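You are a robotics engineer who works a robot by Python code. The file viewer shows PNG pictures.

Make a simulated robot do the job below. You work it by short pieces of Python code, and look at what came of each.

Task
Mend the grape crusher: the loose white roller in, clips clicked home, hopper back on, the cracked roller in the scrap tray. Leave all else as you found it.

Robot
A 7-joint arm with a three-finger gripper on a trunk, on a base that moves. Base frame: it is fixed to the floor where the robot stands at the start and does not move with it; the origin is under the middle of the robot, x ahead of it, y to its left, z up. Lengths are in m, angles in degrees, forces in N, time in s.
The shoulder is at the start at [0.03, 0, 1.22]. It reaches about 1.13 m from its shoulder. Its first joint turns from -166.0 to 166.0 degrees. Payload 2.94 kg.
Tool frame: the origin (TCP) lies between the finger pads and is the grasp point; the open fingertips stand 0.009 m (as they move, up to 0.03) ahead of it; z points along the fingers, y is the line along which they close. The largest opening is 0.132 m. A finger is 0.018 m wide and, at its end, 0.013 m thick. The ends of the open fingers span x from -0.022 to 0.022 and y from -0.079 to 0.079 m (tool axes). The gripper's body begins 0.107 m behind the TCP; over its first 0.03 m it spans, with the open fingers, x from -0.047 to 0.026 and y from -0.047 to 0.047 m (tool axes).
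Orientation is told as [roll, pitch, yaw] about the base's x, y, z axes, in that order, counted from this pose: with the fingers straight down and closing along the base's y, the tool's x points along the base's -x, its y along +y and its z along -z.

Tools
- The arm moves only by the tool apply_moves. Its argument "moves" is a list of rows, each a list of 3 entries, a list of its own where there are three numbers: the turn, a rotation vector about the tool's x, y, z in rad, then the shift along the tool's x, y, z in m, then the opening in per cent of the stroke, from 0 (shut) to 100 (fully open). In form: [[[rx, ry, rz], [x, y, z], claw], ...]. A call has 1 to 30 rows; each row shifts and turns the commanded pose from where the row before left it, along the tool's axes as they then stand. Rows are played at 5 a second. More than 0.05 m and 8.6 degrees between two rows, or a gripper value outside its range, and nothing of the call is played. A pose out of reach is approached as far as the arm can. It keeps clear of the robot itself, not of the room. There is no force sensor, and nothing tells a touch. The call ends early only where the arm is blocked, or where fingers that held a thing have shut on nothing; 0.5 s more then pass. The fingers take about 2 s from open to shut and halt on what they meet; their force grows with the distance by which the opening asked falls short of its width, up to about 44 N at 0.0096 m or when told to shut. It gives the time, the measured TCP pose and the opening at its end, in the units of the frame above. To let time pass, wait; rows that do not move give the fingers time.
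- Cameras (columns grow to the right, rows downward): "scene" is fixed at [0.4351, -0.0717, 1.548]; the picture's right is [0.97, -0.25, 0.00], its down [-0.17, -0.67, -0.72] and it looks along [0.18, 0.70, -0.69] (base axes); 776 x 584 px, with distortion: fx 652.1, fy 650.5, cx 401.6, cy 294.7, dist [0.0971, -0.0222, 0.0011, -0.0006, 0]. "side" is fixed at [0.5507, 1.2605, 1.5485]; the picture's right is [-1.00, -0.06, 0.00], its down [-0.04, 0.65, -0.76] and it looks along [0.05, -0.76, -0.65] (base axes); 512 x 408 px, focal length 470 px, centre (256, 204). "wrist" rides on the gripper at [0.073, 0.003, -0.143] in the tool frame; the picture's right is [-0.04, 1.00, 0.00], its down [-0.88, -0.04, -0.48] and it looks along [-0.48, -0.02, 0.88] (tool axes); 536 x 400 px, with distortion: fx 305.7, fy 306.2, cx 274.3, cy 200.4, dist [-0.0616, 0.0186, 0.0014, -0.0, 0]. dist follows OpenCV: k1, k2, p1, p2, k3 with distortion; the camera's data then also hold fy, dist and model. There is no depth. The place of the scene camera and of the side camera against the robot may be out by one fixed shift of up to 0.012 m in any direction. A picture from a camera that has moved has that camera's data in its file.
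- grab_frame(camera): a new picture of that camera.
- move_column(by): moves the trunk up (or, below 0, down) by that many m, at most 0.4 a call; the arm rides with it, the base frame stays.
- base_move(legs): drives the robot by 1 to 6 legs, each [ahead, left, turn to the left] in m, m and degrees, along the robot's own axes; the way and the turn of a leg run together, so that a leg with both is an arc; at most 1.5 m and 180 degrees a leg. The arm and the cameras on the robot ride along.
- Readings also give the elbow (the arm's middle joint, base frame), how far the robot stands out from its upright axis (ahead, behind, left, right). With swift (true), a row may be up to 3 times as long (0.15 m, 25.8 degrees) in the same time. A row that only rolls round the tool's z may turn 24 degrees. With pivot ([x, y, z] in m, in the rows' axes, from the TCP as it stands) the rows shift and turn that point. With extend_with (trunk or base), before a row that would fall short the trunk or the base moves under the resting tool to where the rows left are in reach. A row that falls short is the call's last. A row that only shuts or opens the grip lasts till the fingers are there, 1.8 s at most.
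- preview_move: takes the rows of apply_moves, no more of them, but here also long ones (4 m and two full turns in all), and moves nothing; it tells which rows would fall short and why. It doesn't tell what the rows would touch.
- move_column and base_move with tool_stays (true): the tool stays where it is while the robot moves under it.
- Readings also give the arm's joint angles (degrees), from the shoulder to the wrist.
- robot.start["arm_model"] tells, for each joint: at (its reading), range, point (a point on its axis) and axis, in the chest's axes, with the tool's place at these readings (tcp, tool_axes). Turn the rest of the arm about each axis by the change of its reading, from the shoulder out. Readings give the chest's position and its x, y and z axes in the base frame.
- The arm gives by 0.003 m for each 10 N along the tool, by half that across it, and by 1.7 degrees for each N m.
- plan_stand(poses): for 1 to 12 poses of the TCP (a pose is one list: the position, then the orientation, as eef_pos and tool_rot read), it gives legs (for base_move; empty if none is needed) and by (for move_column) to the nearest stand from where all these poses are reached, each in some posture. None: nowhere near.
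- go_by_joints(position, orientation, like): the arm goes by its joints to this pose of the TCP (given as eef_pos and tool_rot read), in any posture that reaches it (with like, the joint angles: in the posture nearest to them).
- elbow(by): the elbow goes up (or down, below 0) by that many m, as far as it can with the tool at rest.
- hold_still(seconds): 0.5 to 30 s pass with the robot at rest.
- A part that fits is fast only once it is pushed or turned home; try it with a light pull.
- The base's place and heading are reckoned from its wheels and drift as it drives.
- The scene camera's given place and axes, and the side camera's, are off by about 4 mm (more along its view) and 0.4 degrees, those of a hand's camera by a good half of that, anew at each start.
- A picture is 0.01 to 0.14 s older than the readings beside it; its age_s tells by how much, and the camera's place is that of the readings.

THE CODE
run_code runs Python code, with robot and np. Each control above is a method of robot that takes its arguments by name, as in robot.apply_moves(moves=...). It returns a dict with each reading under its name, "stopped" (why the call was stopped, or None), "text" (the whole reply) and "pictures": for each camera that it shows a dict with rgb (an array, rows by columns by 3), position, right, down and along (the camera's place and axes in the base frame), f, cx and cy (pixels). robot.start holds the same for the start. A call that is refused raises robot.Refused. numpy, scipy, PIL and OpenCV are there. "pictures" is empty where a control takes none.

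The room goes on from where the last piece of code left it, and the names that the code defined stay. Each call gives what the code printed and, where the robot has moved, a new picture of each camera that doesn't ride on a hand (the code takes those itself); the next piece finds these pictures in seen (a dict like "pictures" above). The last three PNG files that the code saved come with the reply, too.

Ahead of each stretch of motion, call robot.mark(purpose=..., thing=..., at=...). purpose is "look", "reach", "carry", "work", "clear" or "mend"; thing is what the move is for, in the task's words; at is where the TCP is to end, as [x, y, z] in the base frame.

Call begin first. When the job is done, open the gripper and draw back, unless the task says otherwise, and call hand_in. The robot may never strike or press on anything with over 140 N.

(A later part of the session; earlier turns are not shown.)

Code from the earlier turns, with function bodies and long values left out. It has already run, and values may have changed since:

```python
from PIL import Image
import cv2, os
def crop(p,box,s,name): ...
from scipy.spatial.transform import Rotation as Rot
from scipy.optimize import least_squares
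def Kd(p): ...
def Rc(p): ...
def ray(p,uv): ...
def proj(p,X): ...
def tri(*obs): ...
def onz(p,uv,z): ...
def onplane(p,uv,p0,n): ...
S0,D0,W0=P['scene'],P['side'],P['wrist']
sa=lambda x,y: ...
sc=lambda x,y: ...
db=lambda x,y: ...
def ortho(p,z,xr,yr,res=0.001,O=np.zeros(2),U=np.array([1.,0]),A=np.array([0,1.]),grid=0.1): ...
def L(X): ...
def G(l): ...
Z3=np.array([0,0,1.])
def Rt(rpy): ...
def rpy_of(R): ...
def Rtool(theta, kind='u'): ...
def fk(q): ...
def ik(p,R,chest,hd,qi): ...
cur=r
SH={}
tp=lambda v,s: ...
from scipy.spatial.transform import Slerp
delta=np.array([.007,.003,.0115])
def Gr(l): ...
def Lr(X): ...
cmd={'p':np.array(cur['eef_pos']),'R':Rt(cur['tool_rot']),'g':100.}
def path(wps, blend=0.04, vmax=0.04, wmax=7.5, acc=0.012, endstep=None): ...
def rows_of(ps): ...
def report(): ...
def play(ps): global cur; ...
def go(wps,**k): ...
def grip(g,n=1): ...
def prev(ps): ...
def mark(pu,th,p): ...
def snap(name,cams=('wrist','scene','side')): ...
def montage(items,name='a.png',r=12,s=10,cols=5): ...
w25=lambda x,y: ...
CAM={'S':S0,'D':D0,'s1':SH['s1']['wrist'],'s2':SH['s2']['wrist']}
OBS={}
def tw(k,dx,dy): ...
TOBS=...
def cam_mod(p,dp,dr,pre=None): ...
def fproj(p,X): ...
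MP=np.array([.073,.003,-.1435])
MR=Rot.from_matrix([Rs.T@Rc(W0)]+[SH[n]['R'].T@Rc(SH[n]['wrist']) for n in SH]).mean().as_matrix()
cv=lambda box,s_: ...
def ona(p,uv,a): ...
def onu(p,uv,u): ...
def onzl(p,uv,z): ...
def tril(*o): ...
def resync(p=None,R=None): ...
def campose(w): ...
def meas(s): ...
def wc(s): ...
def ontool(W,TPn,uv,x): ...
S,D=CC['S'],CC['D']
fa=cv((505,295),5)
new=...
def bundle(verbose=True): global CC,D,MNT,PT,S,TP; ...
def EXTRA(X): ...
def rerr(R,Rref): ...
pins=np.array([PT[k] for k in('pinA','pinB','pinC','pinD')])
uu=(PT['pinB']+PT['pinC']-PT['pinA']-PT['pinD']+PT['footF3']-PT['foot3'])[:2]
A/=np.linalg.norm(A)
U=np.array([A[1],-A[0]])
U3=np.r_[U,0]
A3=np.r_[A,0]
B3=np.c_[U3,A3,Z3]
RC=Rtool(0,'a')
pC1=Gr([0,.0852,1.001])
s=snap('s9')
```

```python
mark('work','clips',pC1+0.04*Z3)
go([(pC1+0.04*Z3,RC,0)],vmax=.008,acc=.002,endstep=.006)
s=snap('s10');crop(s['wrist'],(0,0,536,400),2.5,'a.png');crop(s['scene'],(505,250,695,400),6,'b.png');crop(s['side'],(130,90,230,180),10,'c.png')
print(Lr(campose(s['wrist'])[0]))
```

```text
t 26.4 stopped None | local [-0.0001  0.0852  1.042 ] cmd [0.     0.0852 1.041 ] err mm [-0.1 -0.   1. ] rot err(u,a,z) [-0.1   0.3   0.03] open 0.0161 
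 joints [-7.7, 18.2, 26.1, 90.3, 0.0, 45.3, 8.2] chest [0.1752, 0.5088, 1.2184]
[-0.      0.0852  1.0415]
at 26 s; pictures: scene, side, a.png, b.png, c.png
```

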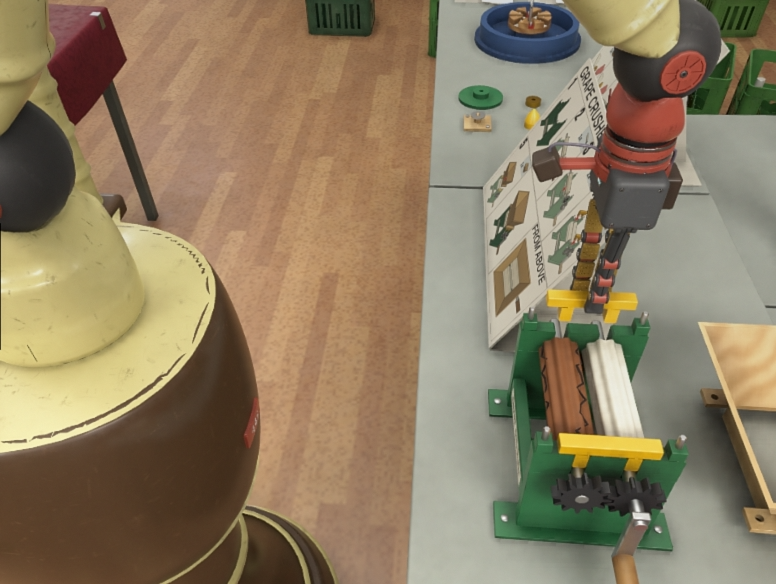

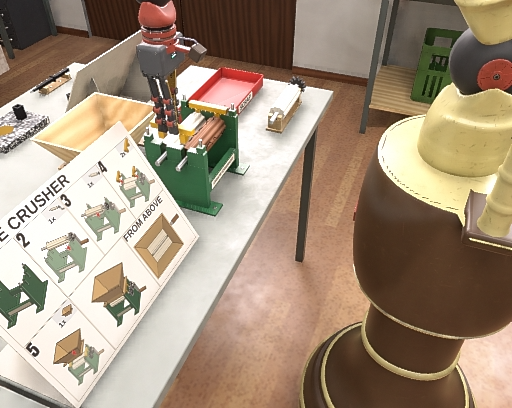

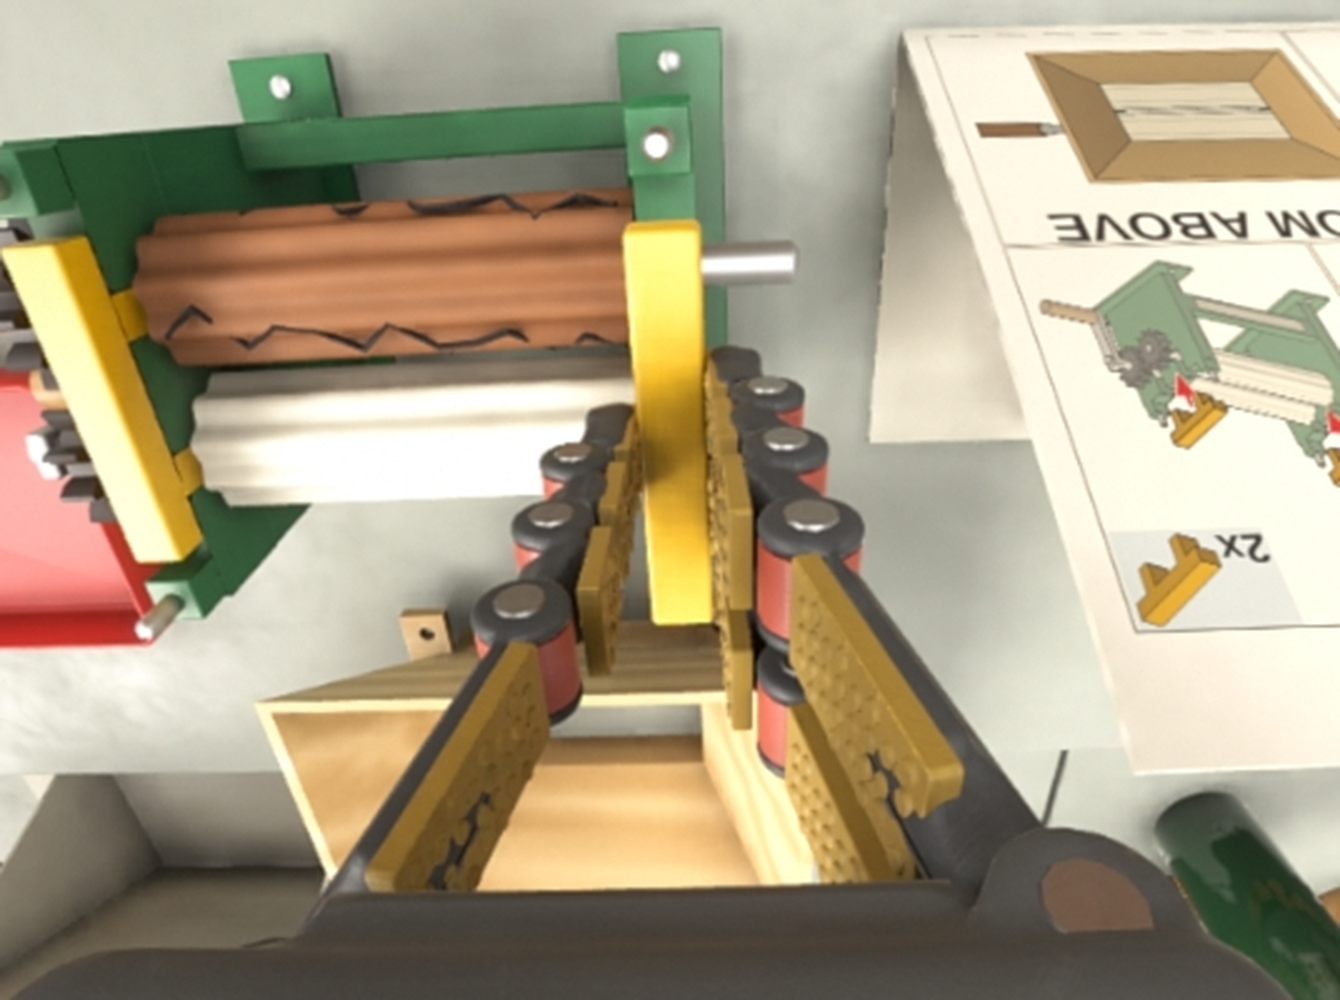

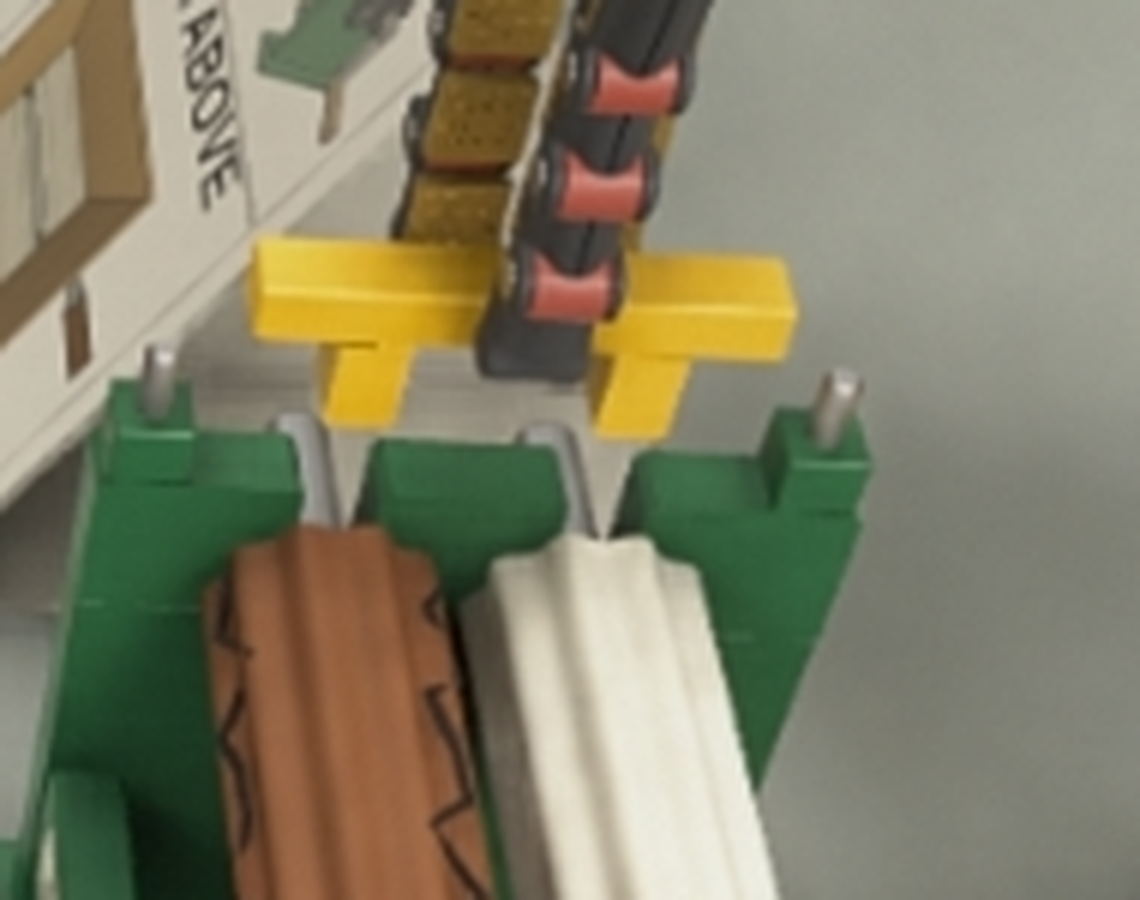

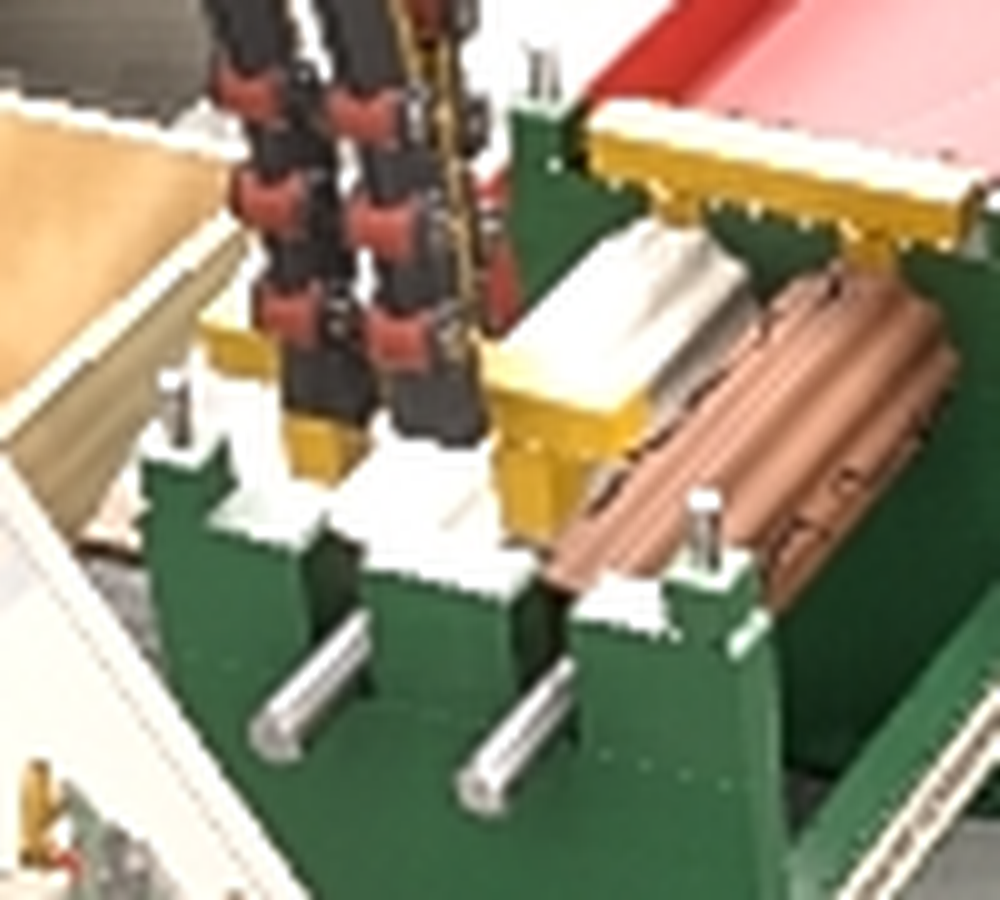

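```python
pK1=Gr([-.142,.04,.865]);pK2=Gr([-.142,-.04,.865])
mark('carry','clips',pK1)
ps=path([(Gr([-.008,.06,1.066]),RC,0),(Gr([-.142,.04,1.066]),RC,0),(pK1+.0005*Z3,RC,0)],blend=[.02,.06],vmax=.035,acc=.01,endstep=.005)
prev(ps);play(ps)
s=snap('s11');crop(s['wrist'],(0,0,536,400),2.5,'a.png');crop(s['scene'],(410,340,540,450),8,'b.png');crop(s['side'],(190,150,280,230),10,'c.png')
print(Lr(campose(s['wrist'])[0]))
```

```text
15 every row is in reach
t 29.9 stopped None | local [-0.1429  0.039   0.8663] cmd [-0.142   0.04    0.8655] err mm [-0.9 -1.   0.8] rot err(u,a,z) [-0.1   0.3   0.03] open 0.0161 
 joints [-4.5, 18.0, 40.9, 105.3, 0.0, 15.7, 5.0] chest [0.1751, 0.5086, 1.2195]
[-0.1416  0.0404  0.8674]
at 30 s; pictures: scene, side, a.png, b.png, c.png
```

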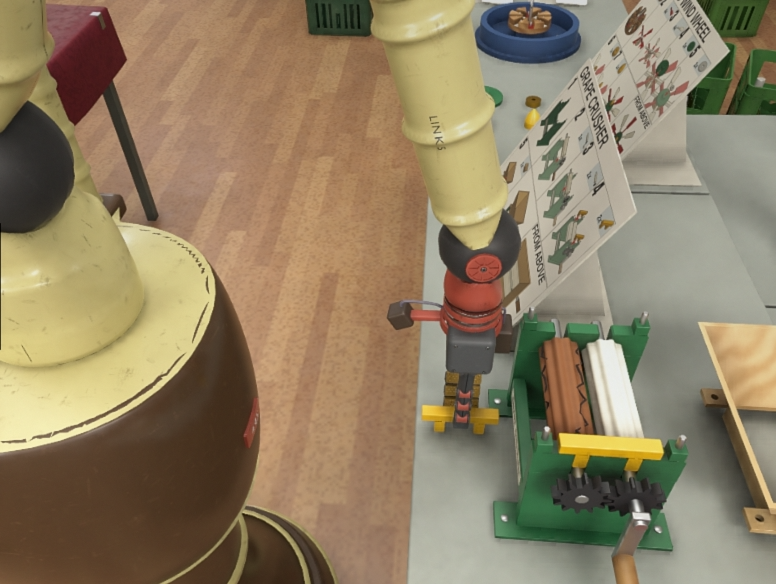

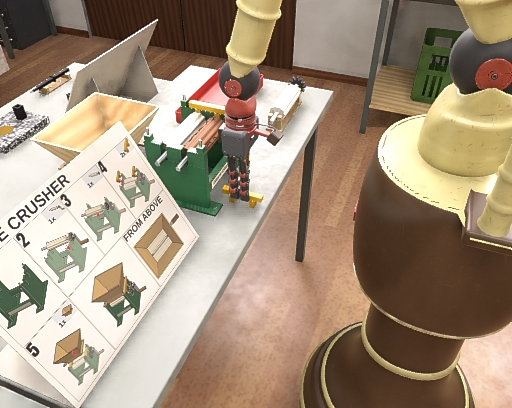

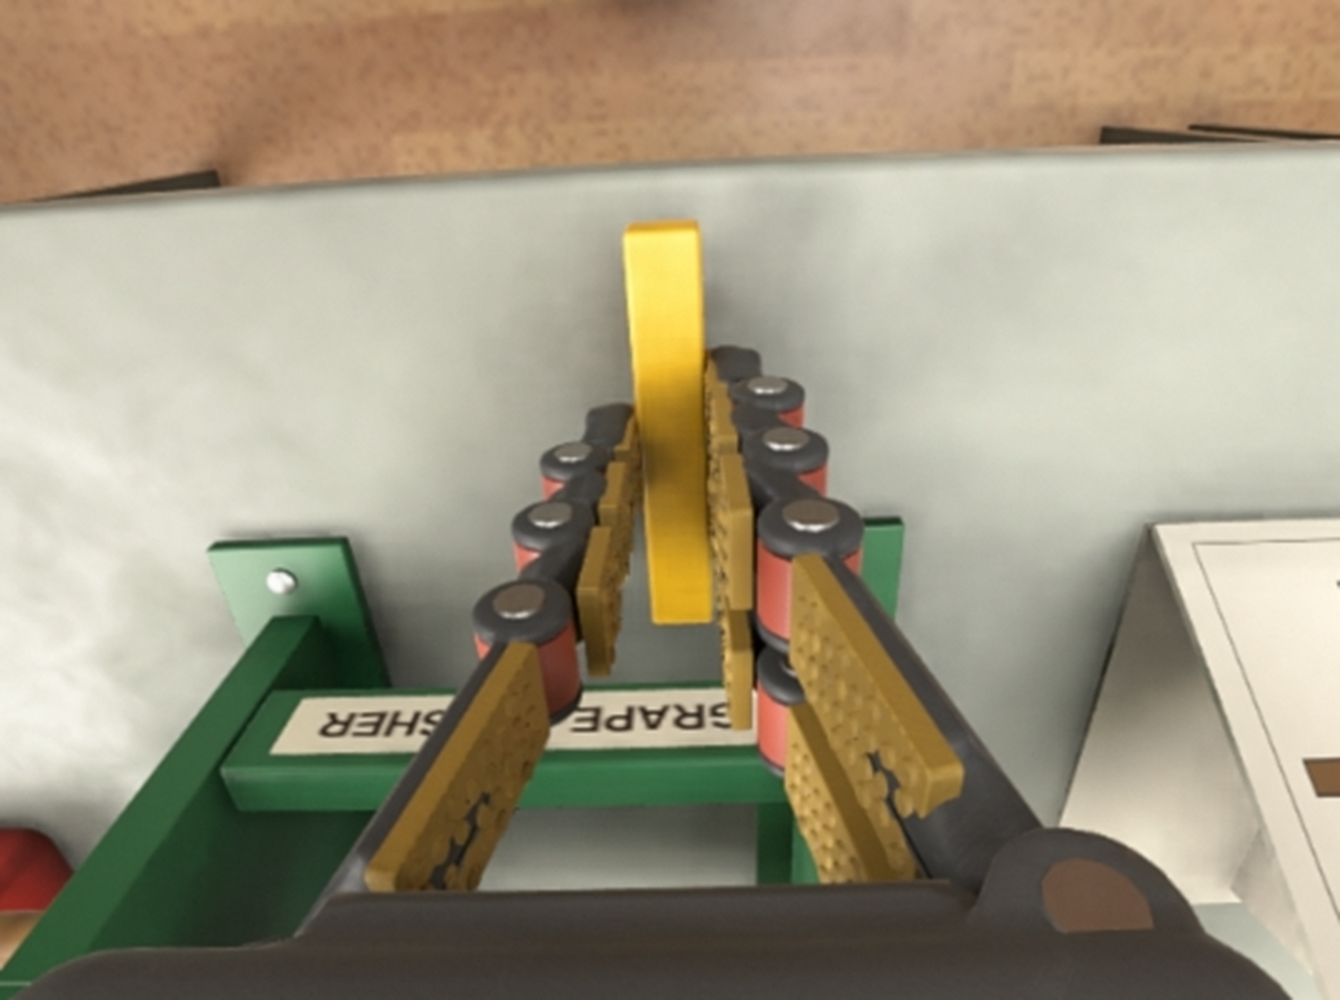

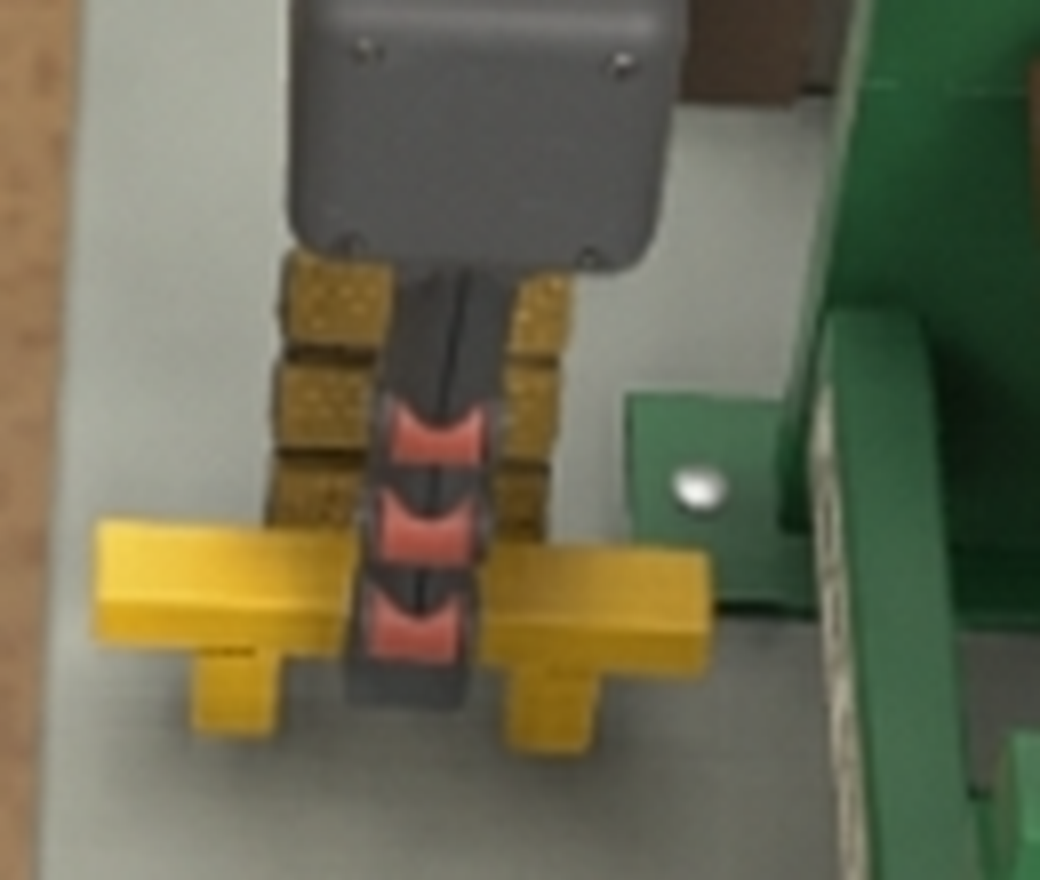

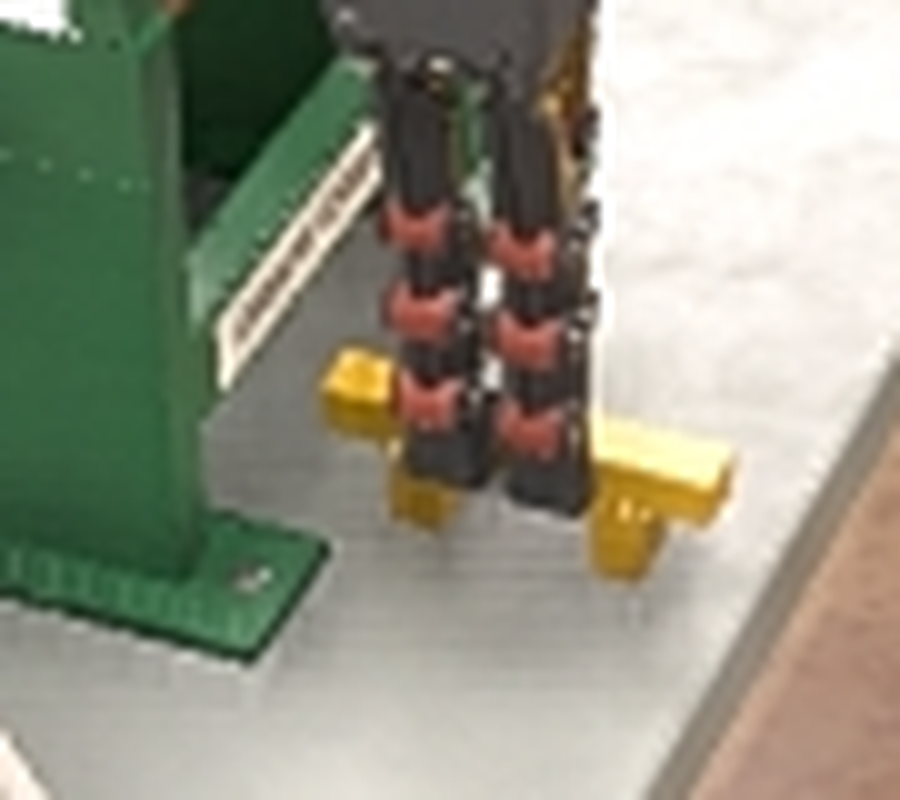

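```python
def locate(name,ob,show=True):
    s=SH[name];pm,Rm=meas(s)
    def cam(x):
        R=Rot.from_rotvec(x[3:]).as_matrix()@Rm;p=pm+x[:3];Q=R@Rot.from_rotvec(MNT[3:]).as_matrix()@MR
        q=dict(s['wrist']);q.update(position=p+R@(MP+MNT[:3]),right=Q[:,0],down=Q[:,1],along=Q[:,2]);return q,p,R
    def f(x):
        q=cam(x)[0];return np.r_[np.ravel([(fproj(q,PT[k])-v)/.45 for k,v in ob.items()]),x[:3]/.0008,x[3:]/np.radians(.12)]
    so=least_squares(f,np.zeros(6),x_scale=.001,loss='soft_l1',f_scale=2);q,p,R=cam(so.x);CC[name]=q;TP[name]=(p,R)
    if show:print(name,'tool',Lr(p),'vs cmd mm',((Lr(p)-Lr(s['cp']))*1e3).round(1),'rot',rerr(R,s['cR']),'res',(so.fun[:-6]*.45).round(1))
    return q
W=locate('s11',{'screw-y-x':w25(281,581),'foot-y-x corner':w25(207,549),'foot3':w25(343,544),'foot+y-x corner':w25(903,524),'card corner':w25(1154,525)})
print('table',onu(W,w25(280,540),-.1003),onu(W,w25(885,518),-.1003),onu(W,w25(280,546.5),-.1003))
W=locate('s9',{'screw-y-x':w25(230,86),'screw+y-x':w25(665,56),'foot2':w25(607,24),'foot+y-x corner':w25(722,19),'foot-y-x corner':w25(171,56),'pinA':w25(643,157),'pinB':w25(679,708),'pinC':w25(50,719)})
W=locate('s10',{'screw-y-x':w25(280,87),'screw+y-x':w25(669,61),'foot2':w25(617,33),'foot+y-x corner':w25(721,28),'foot-y-x corner':w25(229,61),'pinA':w25(656,145),'pinC':w25(144,632)})
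```

```text
s11 tool [-0.1418  0.041   0.8665] vs cmd mm [0.2 1.  1. ] rot [-0.01  0.17  0.01] res [ 0.1  0.8  0.4 -0.4 -0.3 -0.3  0.5 -0.2 -0.3  0.2]
table [-0.1003 -0.0849  0.8101] [-0.1003  0.102   0.8098] [-0.1003 -0.0829  0.814 ]
s9 tool [0.0003 0.0869 1.0022] vs cmd mm [0.3 1.7 1.2] rot [-0.03  0.24  0.06] res [ 0.2 -0.5 -0.2 -0.  -0.6  0.5  0.1 -0.   0.5 -0.6 -0.  -0.2 -0.1  0.2  0.4  0.9]
s10 tool [0.0001 0.0859 1.0414] vs cmd mm [0.1 0.7 0.4] rot [-0.06  0.24 -0.04] res [ 0.3 -0.   0.1 -0.  -0.2  0.3 -0.2 -0.  -0.  -0.4  0.   0.1  0.1  0.1]
at 30 s; pictures: none, as the robot has not moved
```

```python
resync(cmd['p']+B3@np.array([.0002,.001,.0008]),Rot.from_rotvec(B3@np.radians([-.03,.22,0])).as_matrix()@cmd['R'])
mark('clear','clips',Gr([-.142,.03,1.0]))
grip(25)
pC2=Gr([0,-.0848,1.0018])
mark('reach','clips',pC2)
ps=path([(Gr([-.142,.035,.93]),RC,25),(Gr([-.13,0,1.065]),RC,25),(pC2+.06*Z3,RC,25),(pC2+.012*Z3,RC,25)],blend=[.03,.06,.04],vmax=.035,acc=.01,endstep=.007)
prev(ps);play(ps)
s=snap('s12');crop(s['wrist'],(0,0,536,400),2.5,'a.png');crop(s['scene'],(505,370,695,520),6,'b.png')
```

```text
t 30.8 stopped None | local [-0.1428  0.0385  0.8663] cmd [-0.1418  0.041   0.8663] err mm [-1.  -2.5  0. ] rot err(u,a,z) [-0.07  0.08  0.03] open 0.0327 
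 joints [-4.5, 18.1, 40.9, 105.2, -0.2, 15.8, 5.1] chest [0.1749, 0.5086, 1.2195]
15 every row is in reach
t 34.9 stopped None | local [-0.0004 -0.0864  1.0138] cmd [ 0.     -0.0848  1.0138] err mm [-0.4 -1.6  0. ] rot err(u,a,z) [-0.   -0.2  -0.07] open 0.0327 
 joints [9.2, 20.3, 26.8, 90.7, 0.0, 41.8, -8.7] chest [0.1751, 0.5081, 1.2202]
at 35 s; pictures: scene, side, a.png, b.png
```

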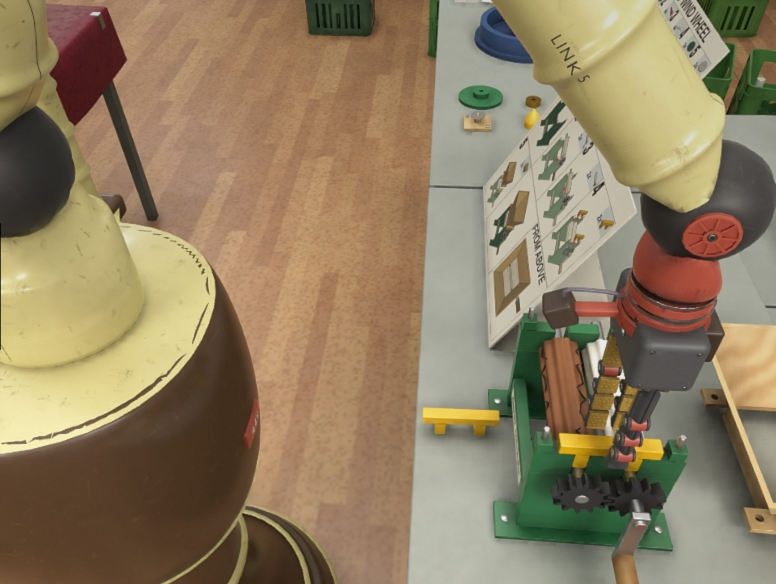

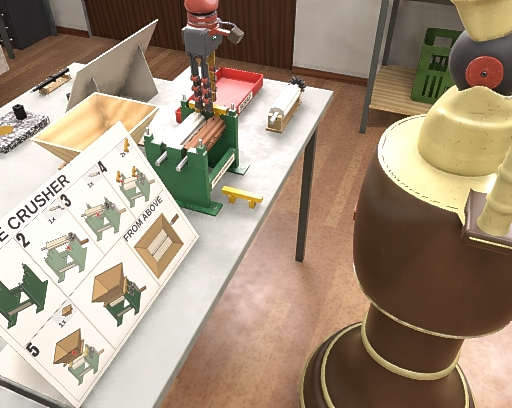

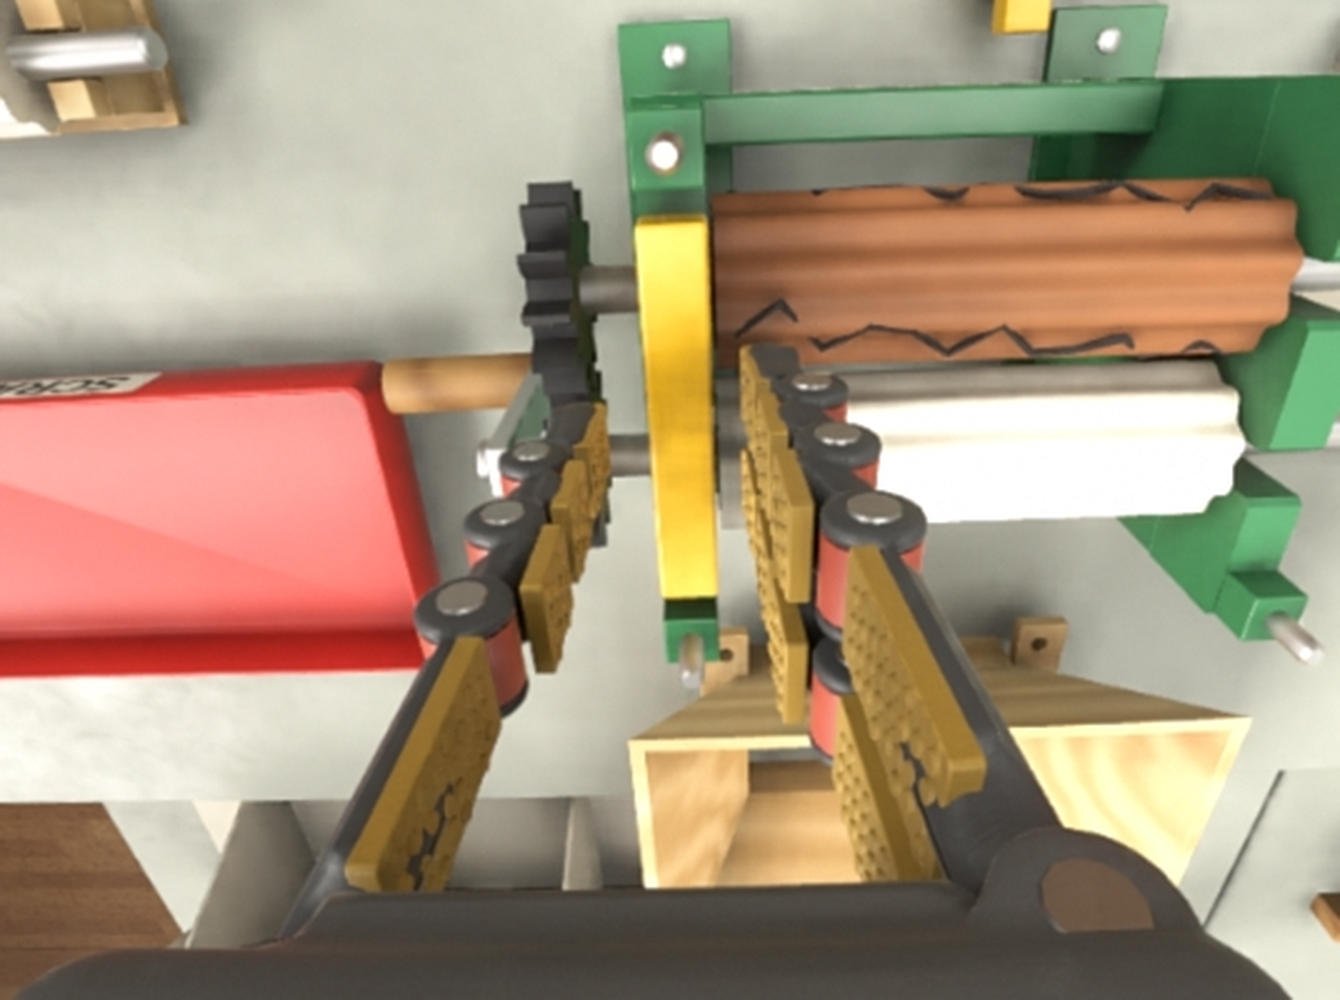

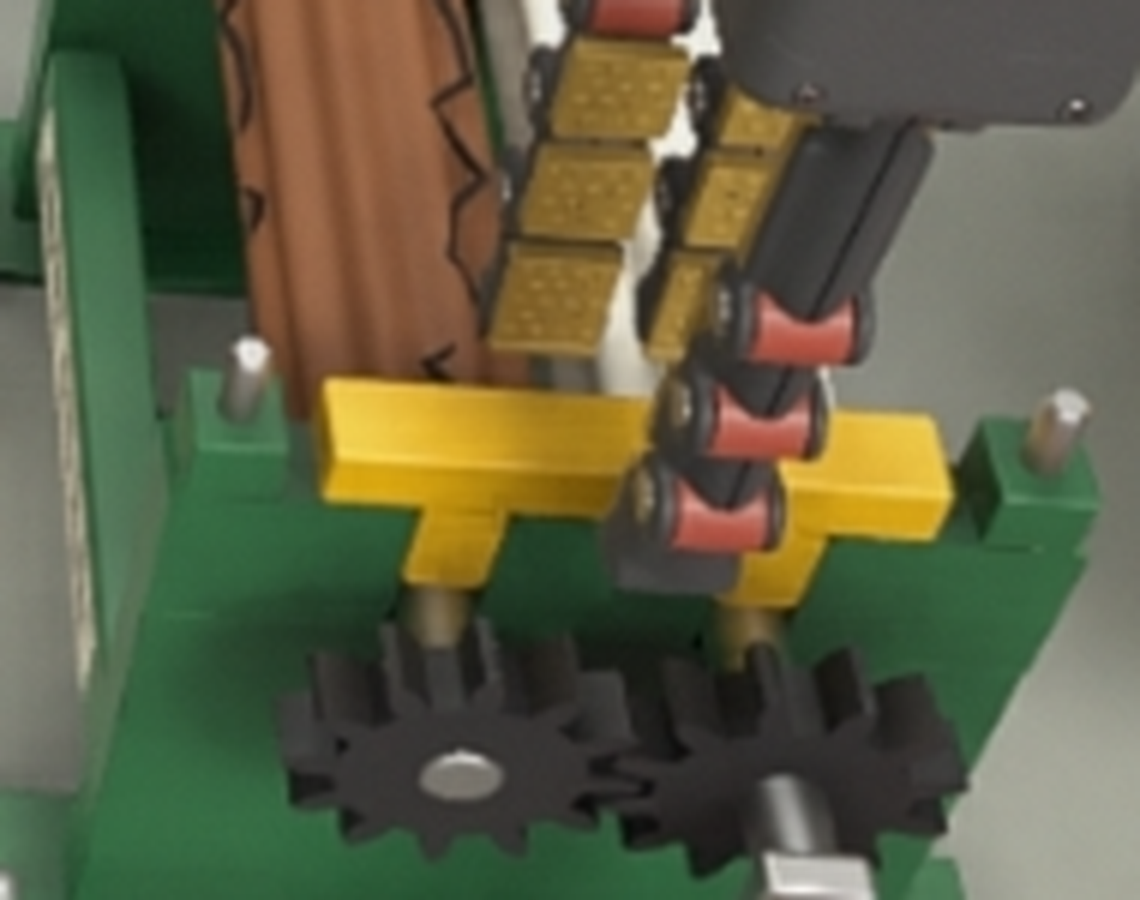

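```python
ob12={'screw-y-x':w25(674,56),'screw+y-x':w25(1109,40),'foot3':w25(729,20),'foot+y-x corner':w25(1168,5),'foot-y-x corner':w25(618,24),'pinD':w25(663,154),'pinC':w25(693,679),'pinB':w25(1312,652),'c2a':w25(705,221),'c2d':w25(636,223),'c2b':w25(717,596),'c2c':w25(662,598)}
W=locate('s12',ob12)
print('roller end',onzl(W,w25(713,260),.963),onzl(W,w25(1303,255),.963),'gear',onzl(W,w25(519,262),.969),onzl(W,w25(568,260),.969),'axle',onzl(W,w25(610,266),.9394),onzl(W,w25(610,312),.9394),onzl(W,w25(630,436),.9394),onzl(W,w25(630,476),.9394))
resync(*TP['s12'])
mark('reach','clips',pC2)
play(path([(pC2,RC,22)],vmax=.006,acc=.004)+[(pC2,RC,0)])
s=snap('s13')
assert .014<cur['opening']<.018
mark('work','clips',pC2+0.04*Z3)
go([(pC2+0.04*Z3,RC,0)],vmax=.008,acc=.002,endstep=.006)
s=snap('s14');crop(SH['s13']['wrist'],(0,0,536,400),2.5,'a.png');crop(s['wrist'],(0,0,536,400),2.5,'b.png');crop(s['scene'],(505,370,695,520),6,'c.png')
```

```text
s12 tool [ 0.     -0.0861  1.0133] vs cmd mm [ 0.  -1.3 -0.5] rot [-0.18 -0.08 -0.14] res [ 0.1 -0.1 -0.7 -0.2  0.1 -0.7 -0.7 -0.2  0.1  0.1  1.2 -0.1 -0.7 -0.2  0.3  0.7  0.1  0.1 -0.1  1.2 -0.3 -0.2  0.2 -0.5]
roller end [-0.0374 -0.0754  0.963 ] [-0.0342  0.0742  0.963 ] gear [-0.0403 -0.1222  0.969 ] [-0.0402 -0.1103  0.969 ] axle [-0.0325 -0.1036  0.9394] [-0.0196 -0.1048  0.9394] [ 0.0193 -0.1021  0.9394] [ 0.0332 -0.1032  0.9394]
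t 37.0 stopped None | local [-0.0012 -0.0835  1.0028] cmd [ 0.     -0.0848  1.0018] err mm [-1.2  1.3  1. ] rot err(u,a,z) [ 0.3  -0.1   0.53] open 0.0158 
 joints [9.2, 21.1, 27.2, 90.5, 0.5, 41.0, -9.6] chest [0.1749, 0.5079, 1.2202]
t 38.8 stopped None | local [-0.0011 -0.085   1.0433] cmd [ 0.     -0.0848  1.0418] err mm [-1.1 -0.2  1.5] rot err(u,a,z) [ 0.3  -0.1   0.53] open 0.0158 
 joints [9.3, 18.5, 25.5, 90.8, 0.6, 45.0, -9.7] chest [0.175, 0.5082, 1.2202]
at 39 s; pictures: scene, side, a.png, b.png, c.png
```

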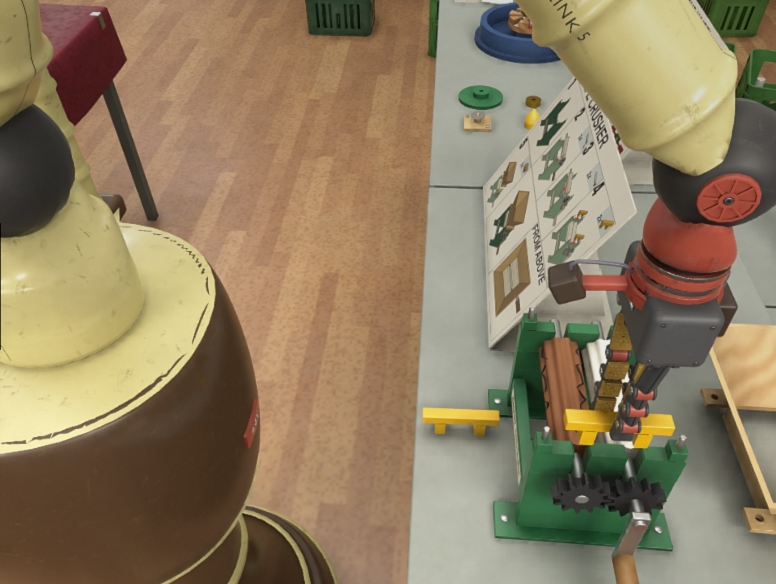

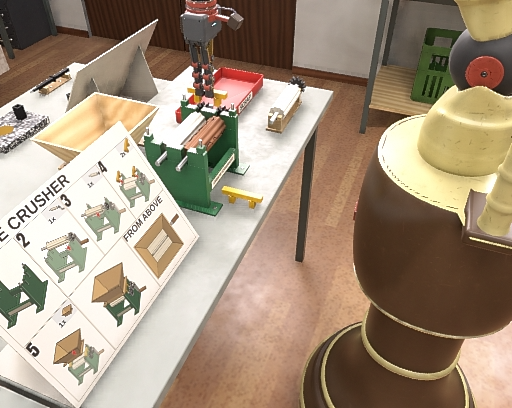

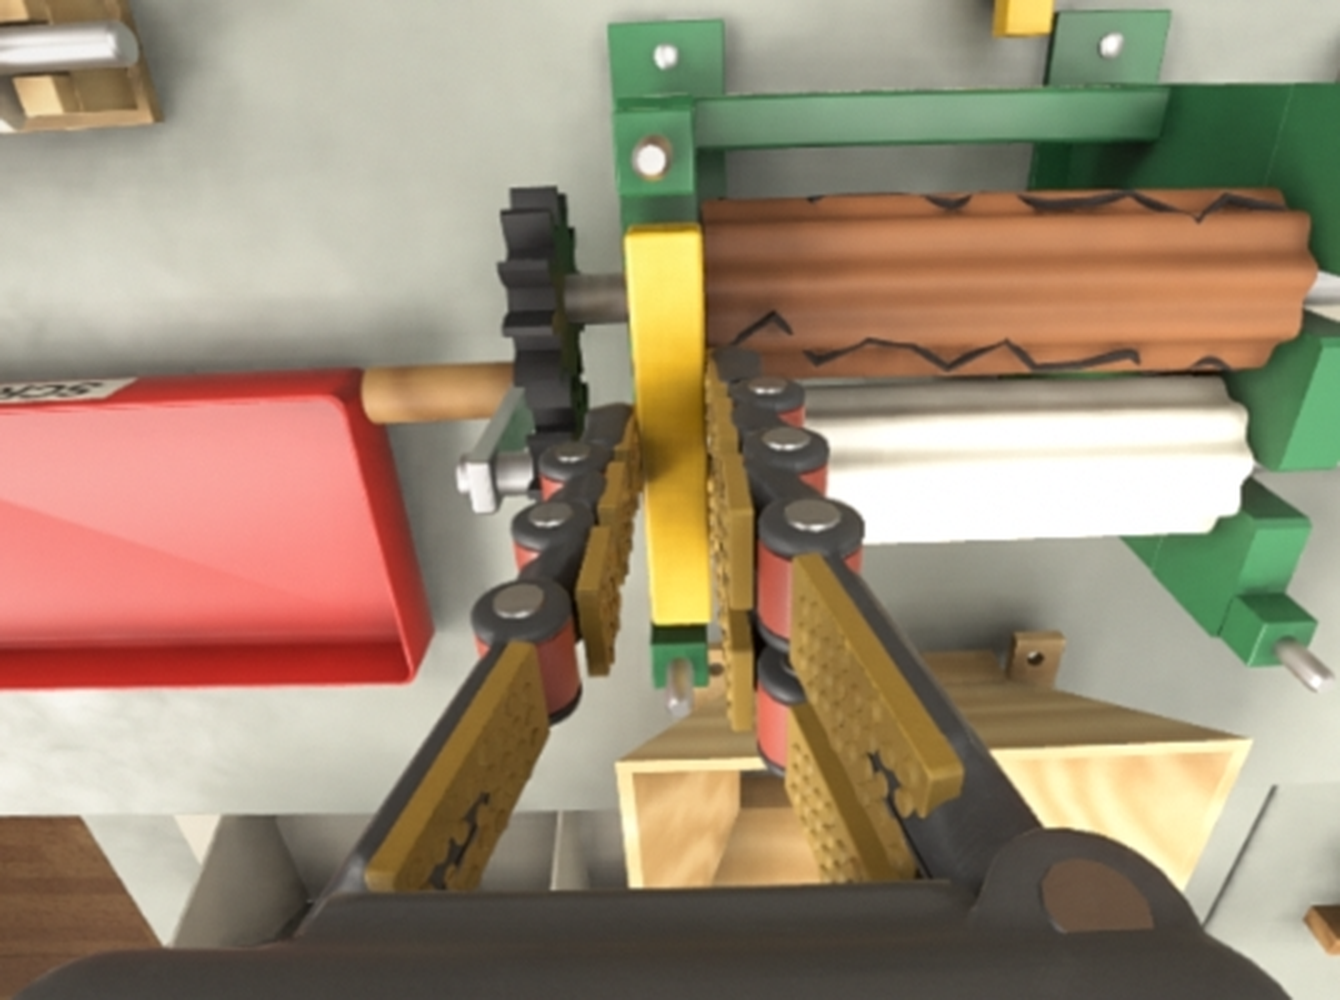

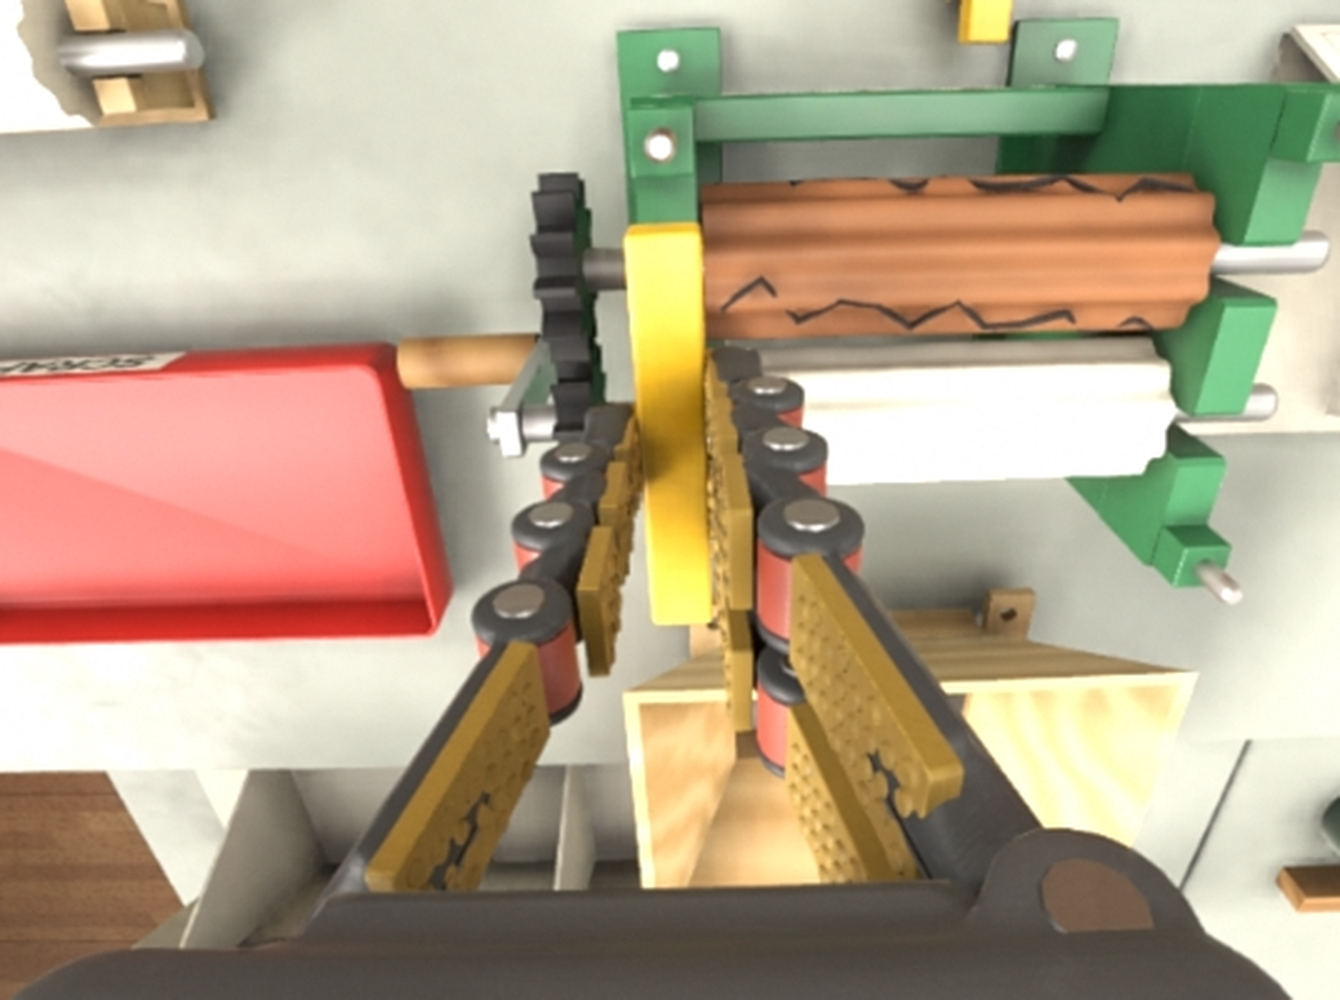

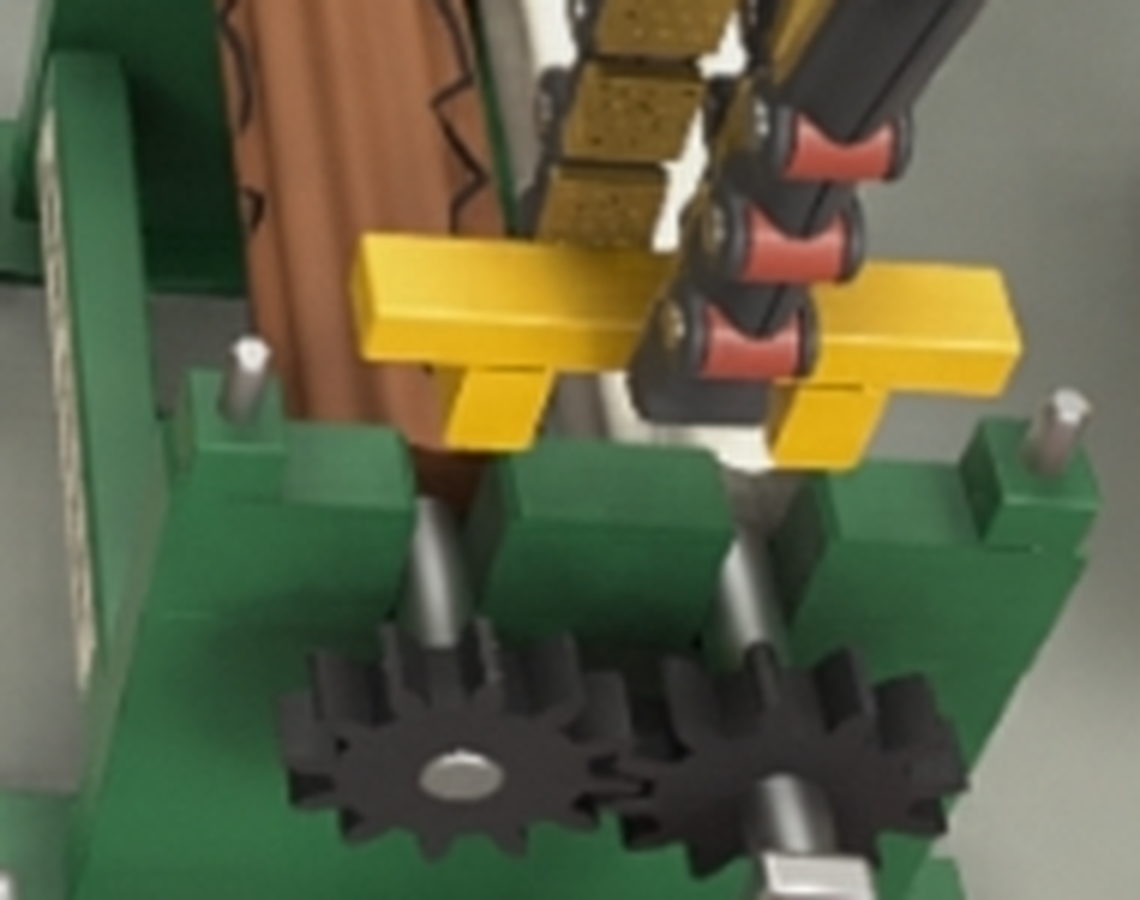

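```python
locate('s13',{'screw-y-x':w25(666,56),'screw+y-x':w25(1111,45),'foot3':w25(722,19),'foot+y-x corner':w25(1172,10),'foot-y-x corner':w25(608,23),'pinD':w25(651,159),'pinC':w25(680,707),'pinB':w25(1323,683)})
locate('s14',{'screw-y-x':w25(668,60),'screw+y-x':w25(1066,49),'foot3':w25(719,28),'foot+y-x corner':w25(1119,18),'foot-y-x corner':w25(616,32),'pinD':w25(660,146),'pinB':w25(1233,594)})
def soft(name,w=.6):
    p,R=TP[name];resync(cmd['p']+w*(p-cmd['p']),Slerp([0,1],Rot.from_matrix([cmd['R'],R]))(w).as_matrix())
soft('s14')
pK2=Gr([-.142,-.04,.8662])
mark('carry','clips',pK2)
ps=path([(Gr([-.008,-.06,1.066]),RC,0),(Gr([-.142,-.04,1.066]),RC,0),(pK2,RC,0)],blend=[.02,.06],vmax=.035,acc=.01,endstep=.005)
prev(ps);play(ps)
s=snap('s15');crop(s['wrist'],(0,0,536,400),2.5,'a.png')
def rect_a(cam,rgb,a,ur,zr,res=.00012,marks=()):
    us=np.arange(ur[0],ur[1],res);zs=np.arange(zr[1],zr[0],-res);UU,ZZ=np.meshgrid(us,zs)
    X=Gr([0,a,0])+UU[...,None]*U3+ZZ[...,None]*Z3
    uv=fproj(cam,X).astype('f4');im=cv2.remap(rgb,uv[...,0],uv[...,1],cv2.INTER_CUBIC)
    im=(255*(im/255.)**.6).astype('u1')
    for (u,z,r) in marks:
        c=(int((u-ur[0])/res),int((zr[1]-z)/res));cv2.circle(im,c,int(r/res),(255,0,255),1);cv2.drawMarker(im,c,(255,0,255),0,14,1)
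        for t in range(0,360,30):
            d=np.array([np.cos(np.radians(t)),-np.sin(np.radians(t))]);cv2.line(im,tuple((c+d*r/res).astype(int).tolist()),tuple((c+d*(r/res+12)).astype(int).tolist()),(255,255,0),1)
    return im
Image.fromarray(rect_a(S,s['scene']['rgb'],-.122,(-.07,.07),(.895,.985),marks=[(-.026,.9394,.031),(.026,.9394,.031)])).save('b.png')
Image.fromarray(rect_a(S,s['scene']['rgb'],.075,(-.07,.07),(.895,.985),marks=[(-.026,.9394,.025),(.026,.9394,.025)])).save('c.png')
```

```text
s13 tool [-0.0001 -0.0834  1.0029] vs cmd mm [-0.1  1.4  1.1] rot [ 0.18 -0.01  0.43] res [ 0.   0.  -0.3 -0.2  0.4 -0.4 -0.6 -0.3  0.1  0.   0.7  0.2 -0.6  0.1  0.   0.2]
s14 tool [-0.0002 -0.0839  1.0426] vs cmd mm [-0.2  0.9  0.8] rot [0.23 0.01 0.34] res [ 0.2  0.2 -0.5 -0.   0.  -0.5 -0.3 -0.1  0.4 -0.3  0.4  0.1 -0.2  0.3]
15 every row is in reach
t 42.1 stopped None | local [-0.1423 -0.0399  0.8663] cmd [-0.142  -0.04    0.8662] err mm [-0.3  0.1  0.1] rot err(u,a,z) [ 0.1  -0.1   0.13] open 0.0158 
 joints [6.1, 17.3, 42.2, 104.6, 0.8, 15.6, -6.5] chest [0.1752, 0.5073, 1.2193]
at 42 s; pictures: scene, side, a.png, b.png, c.png
```

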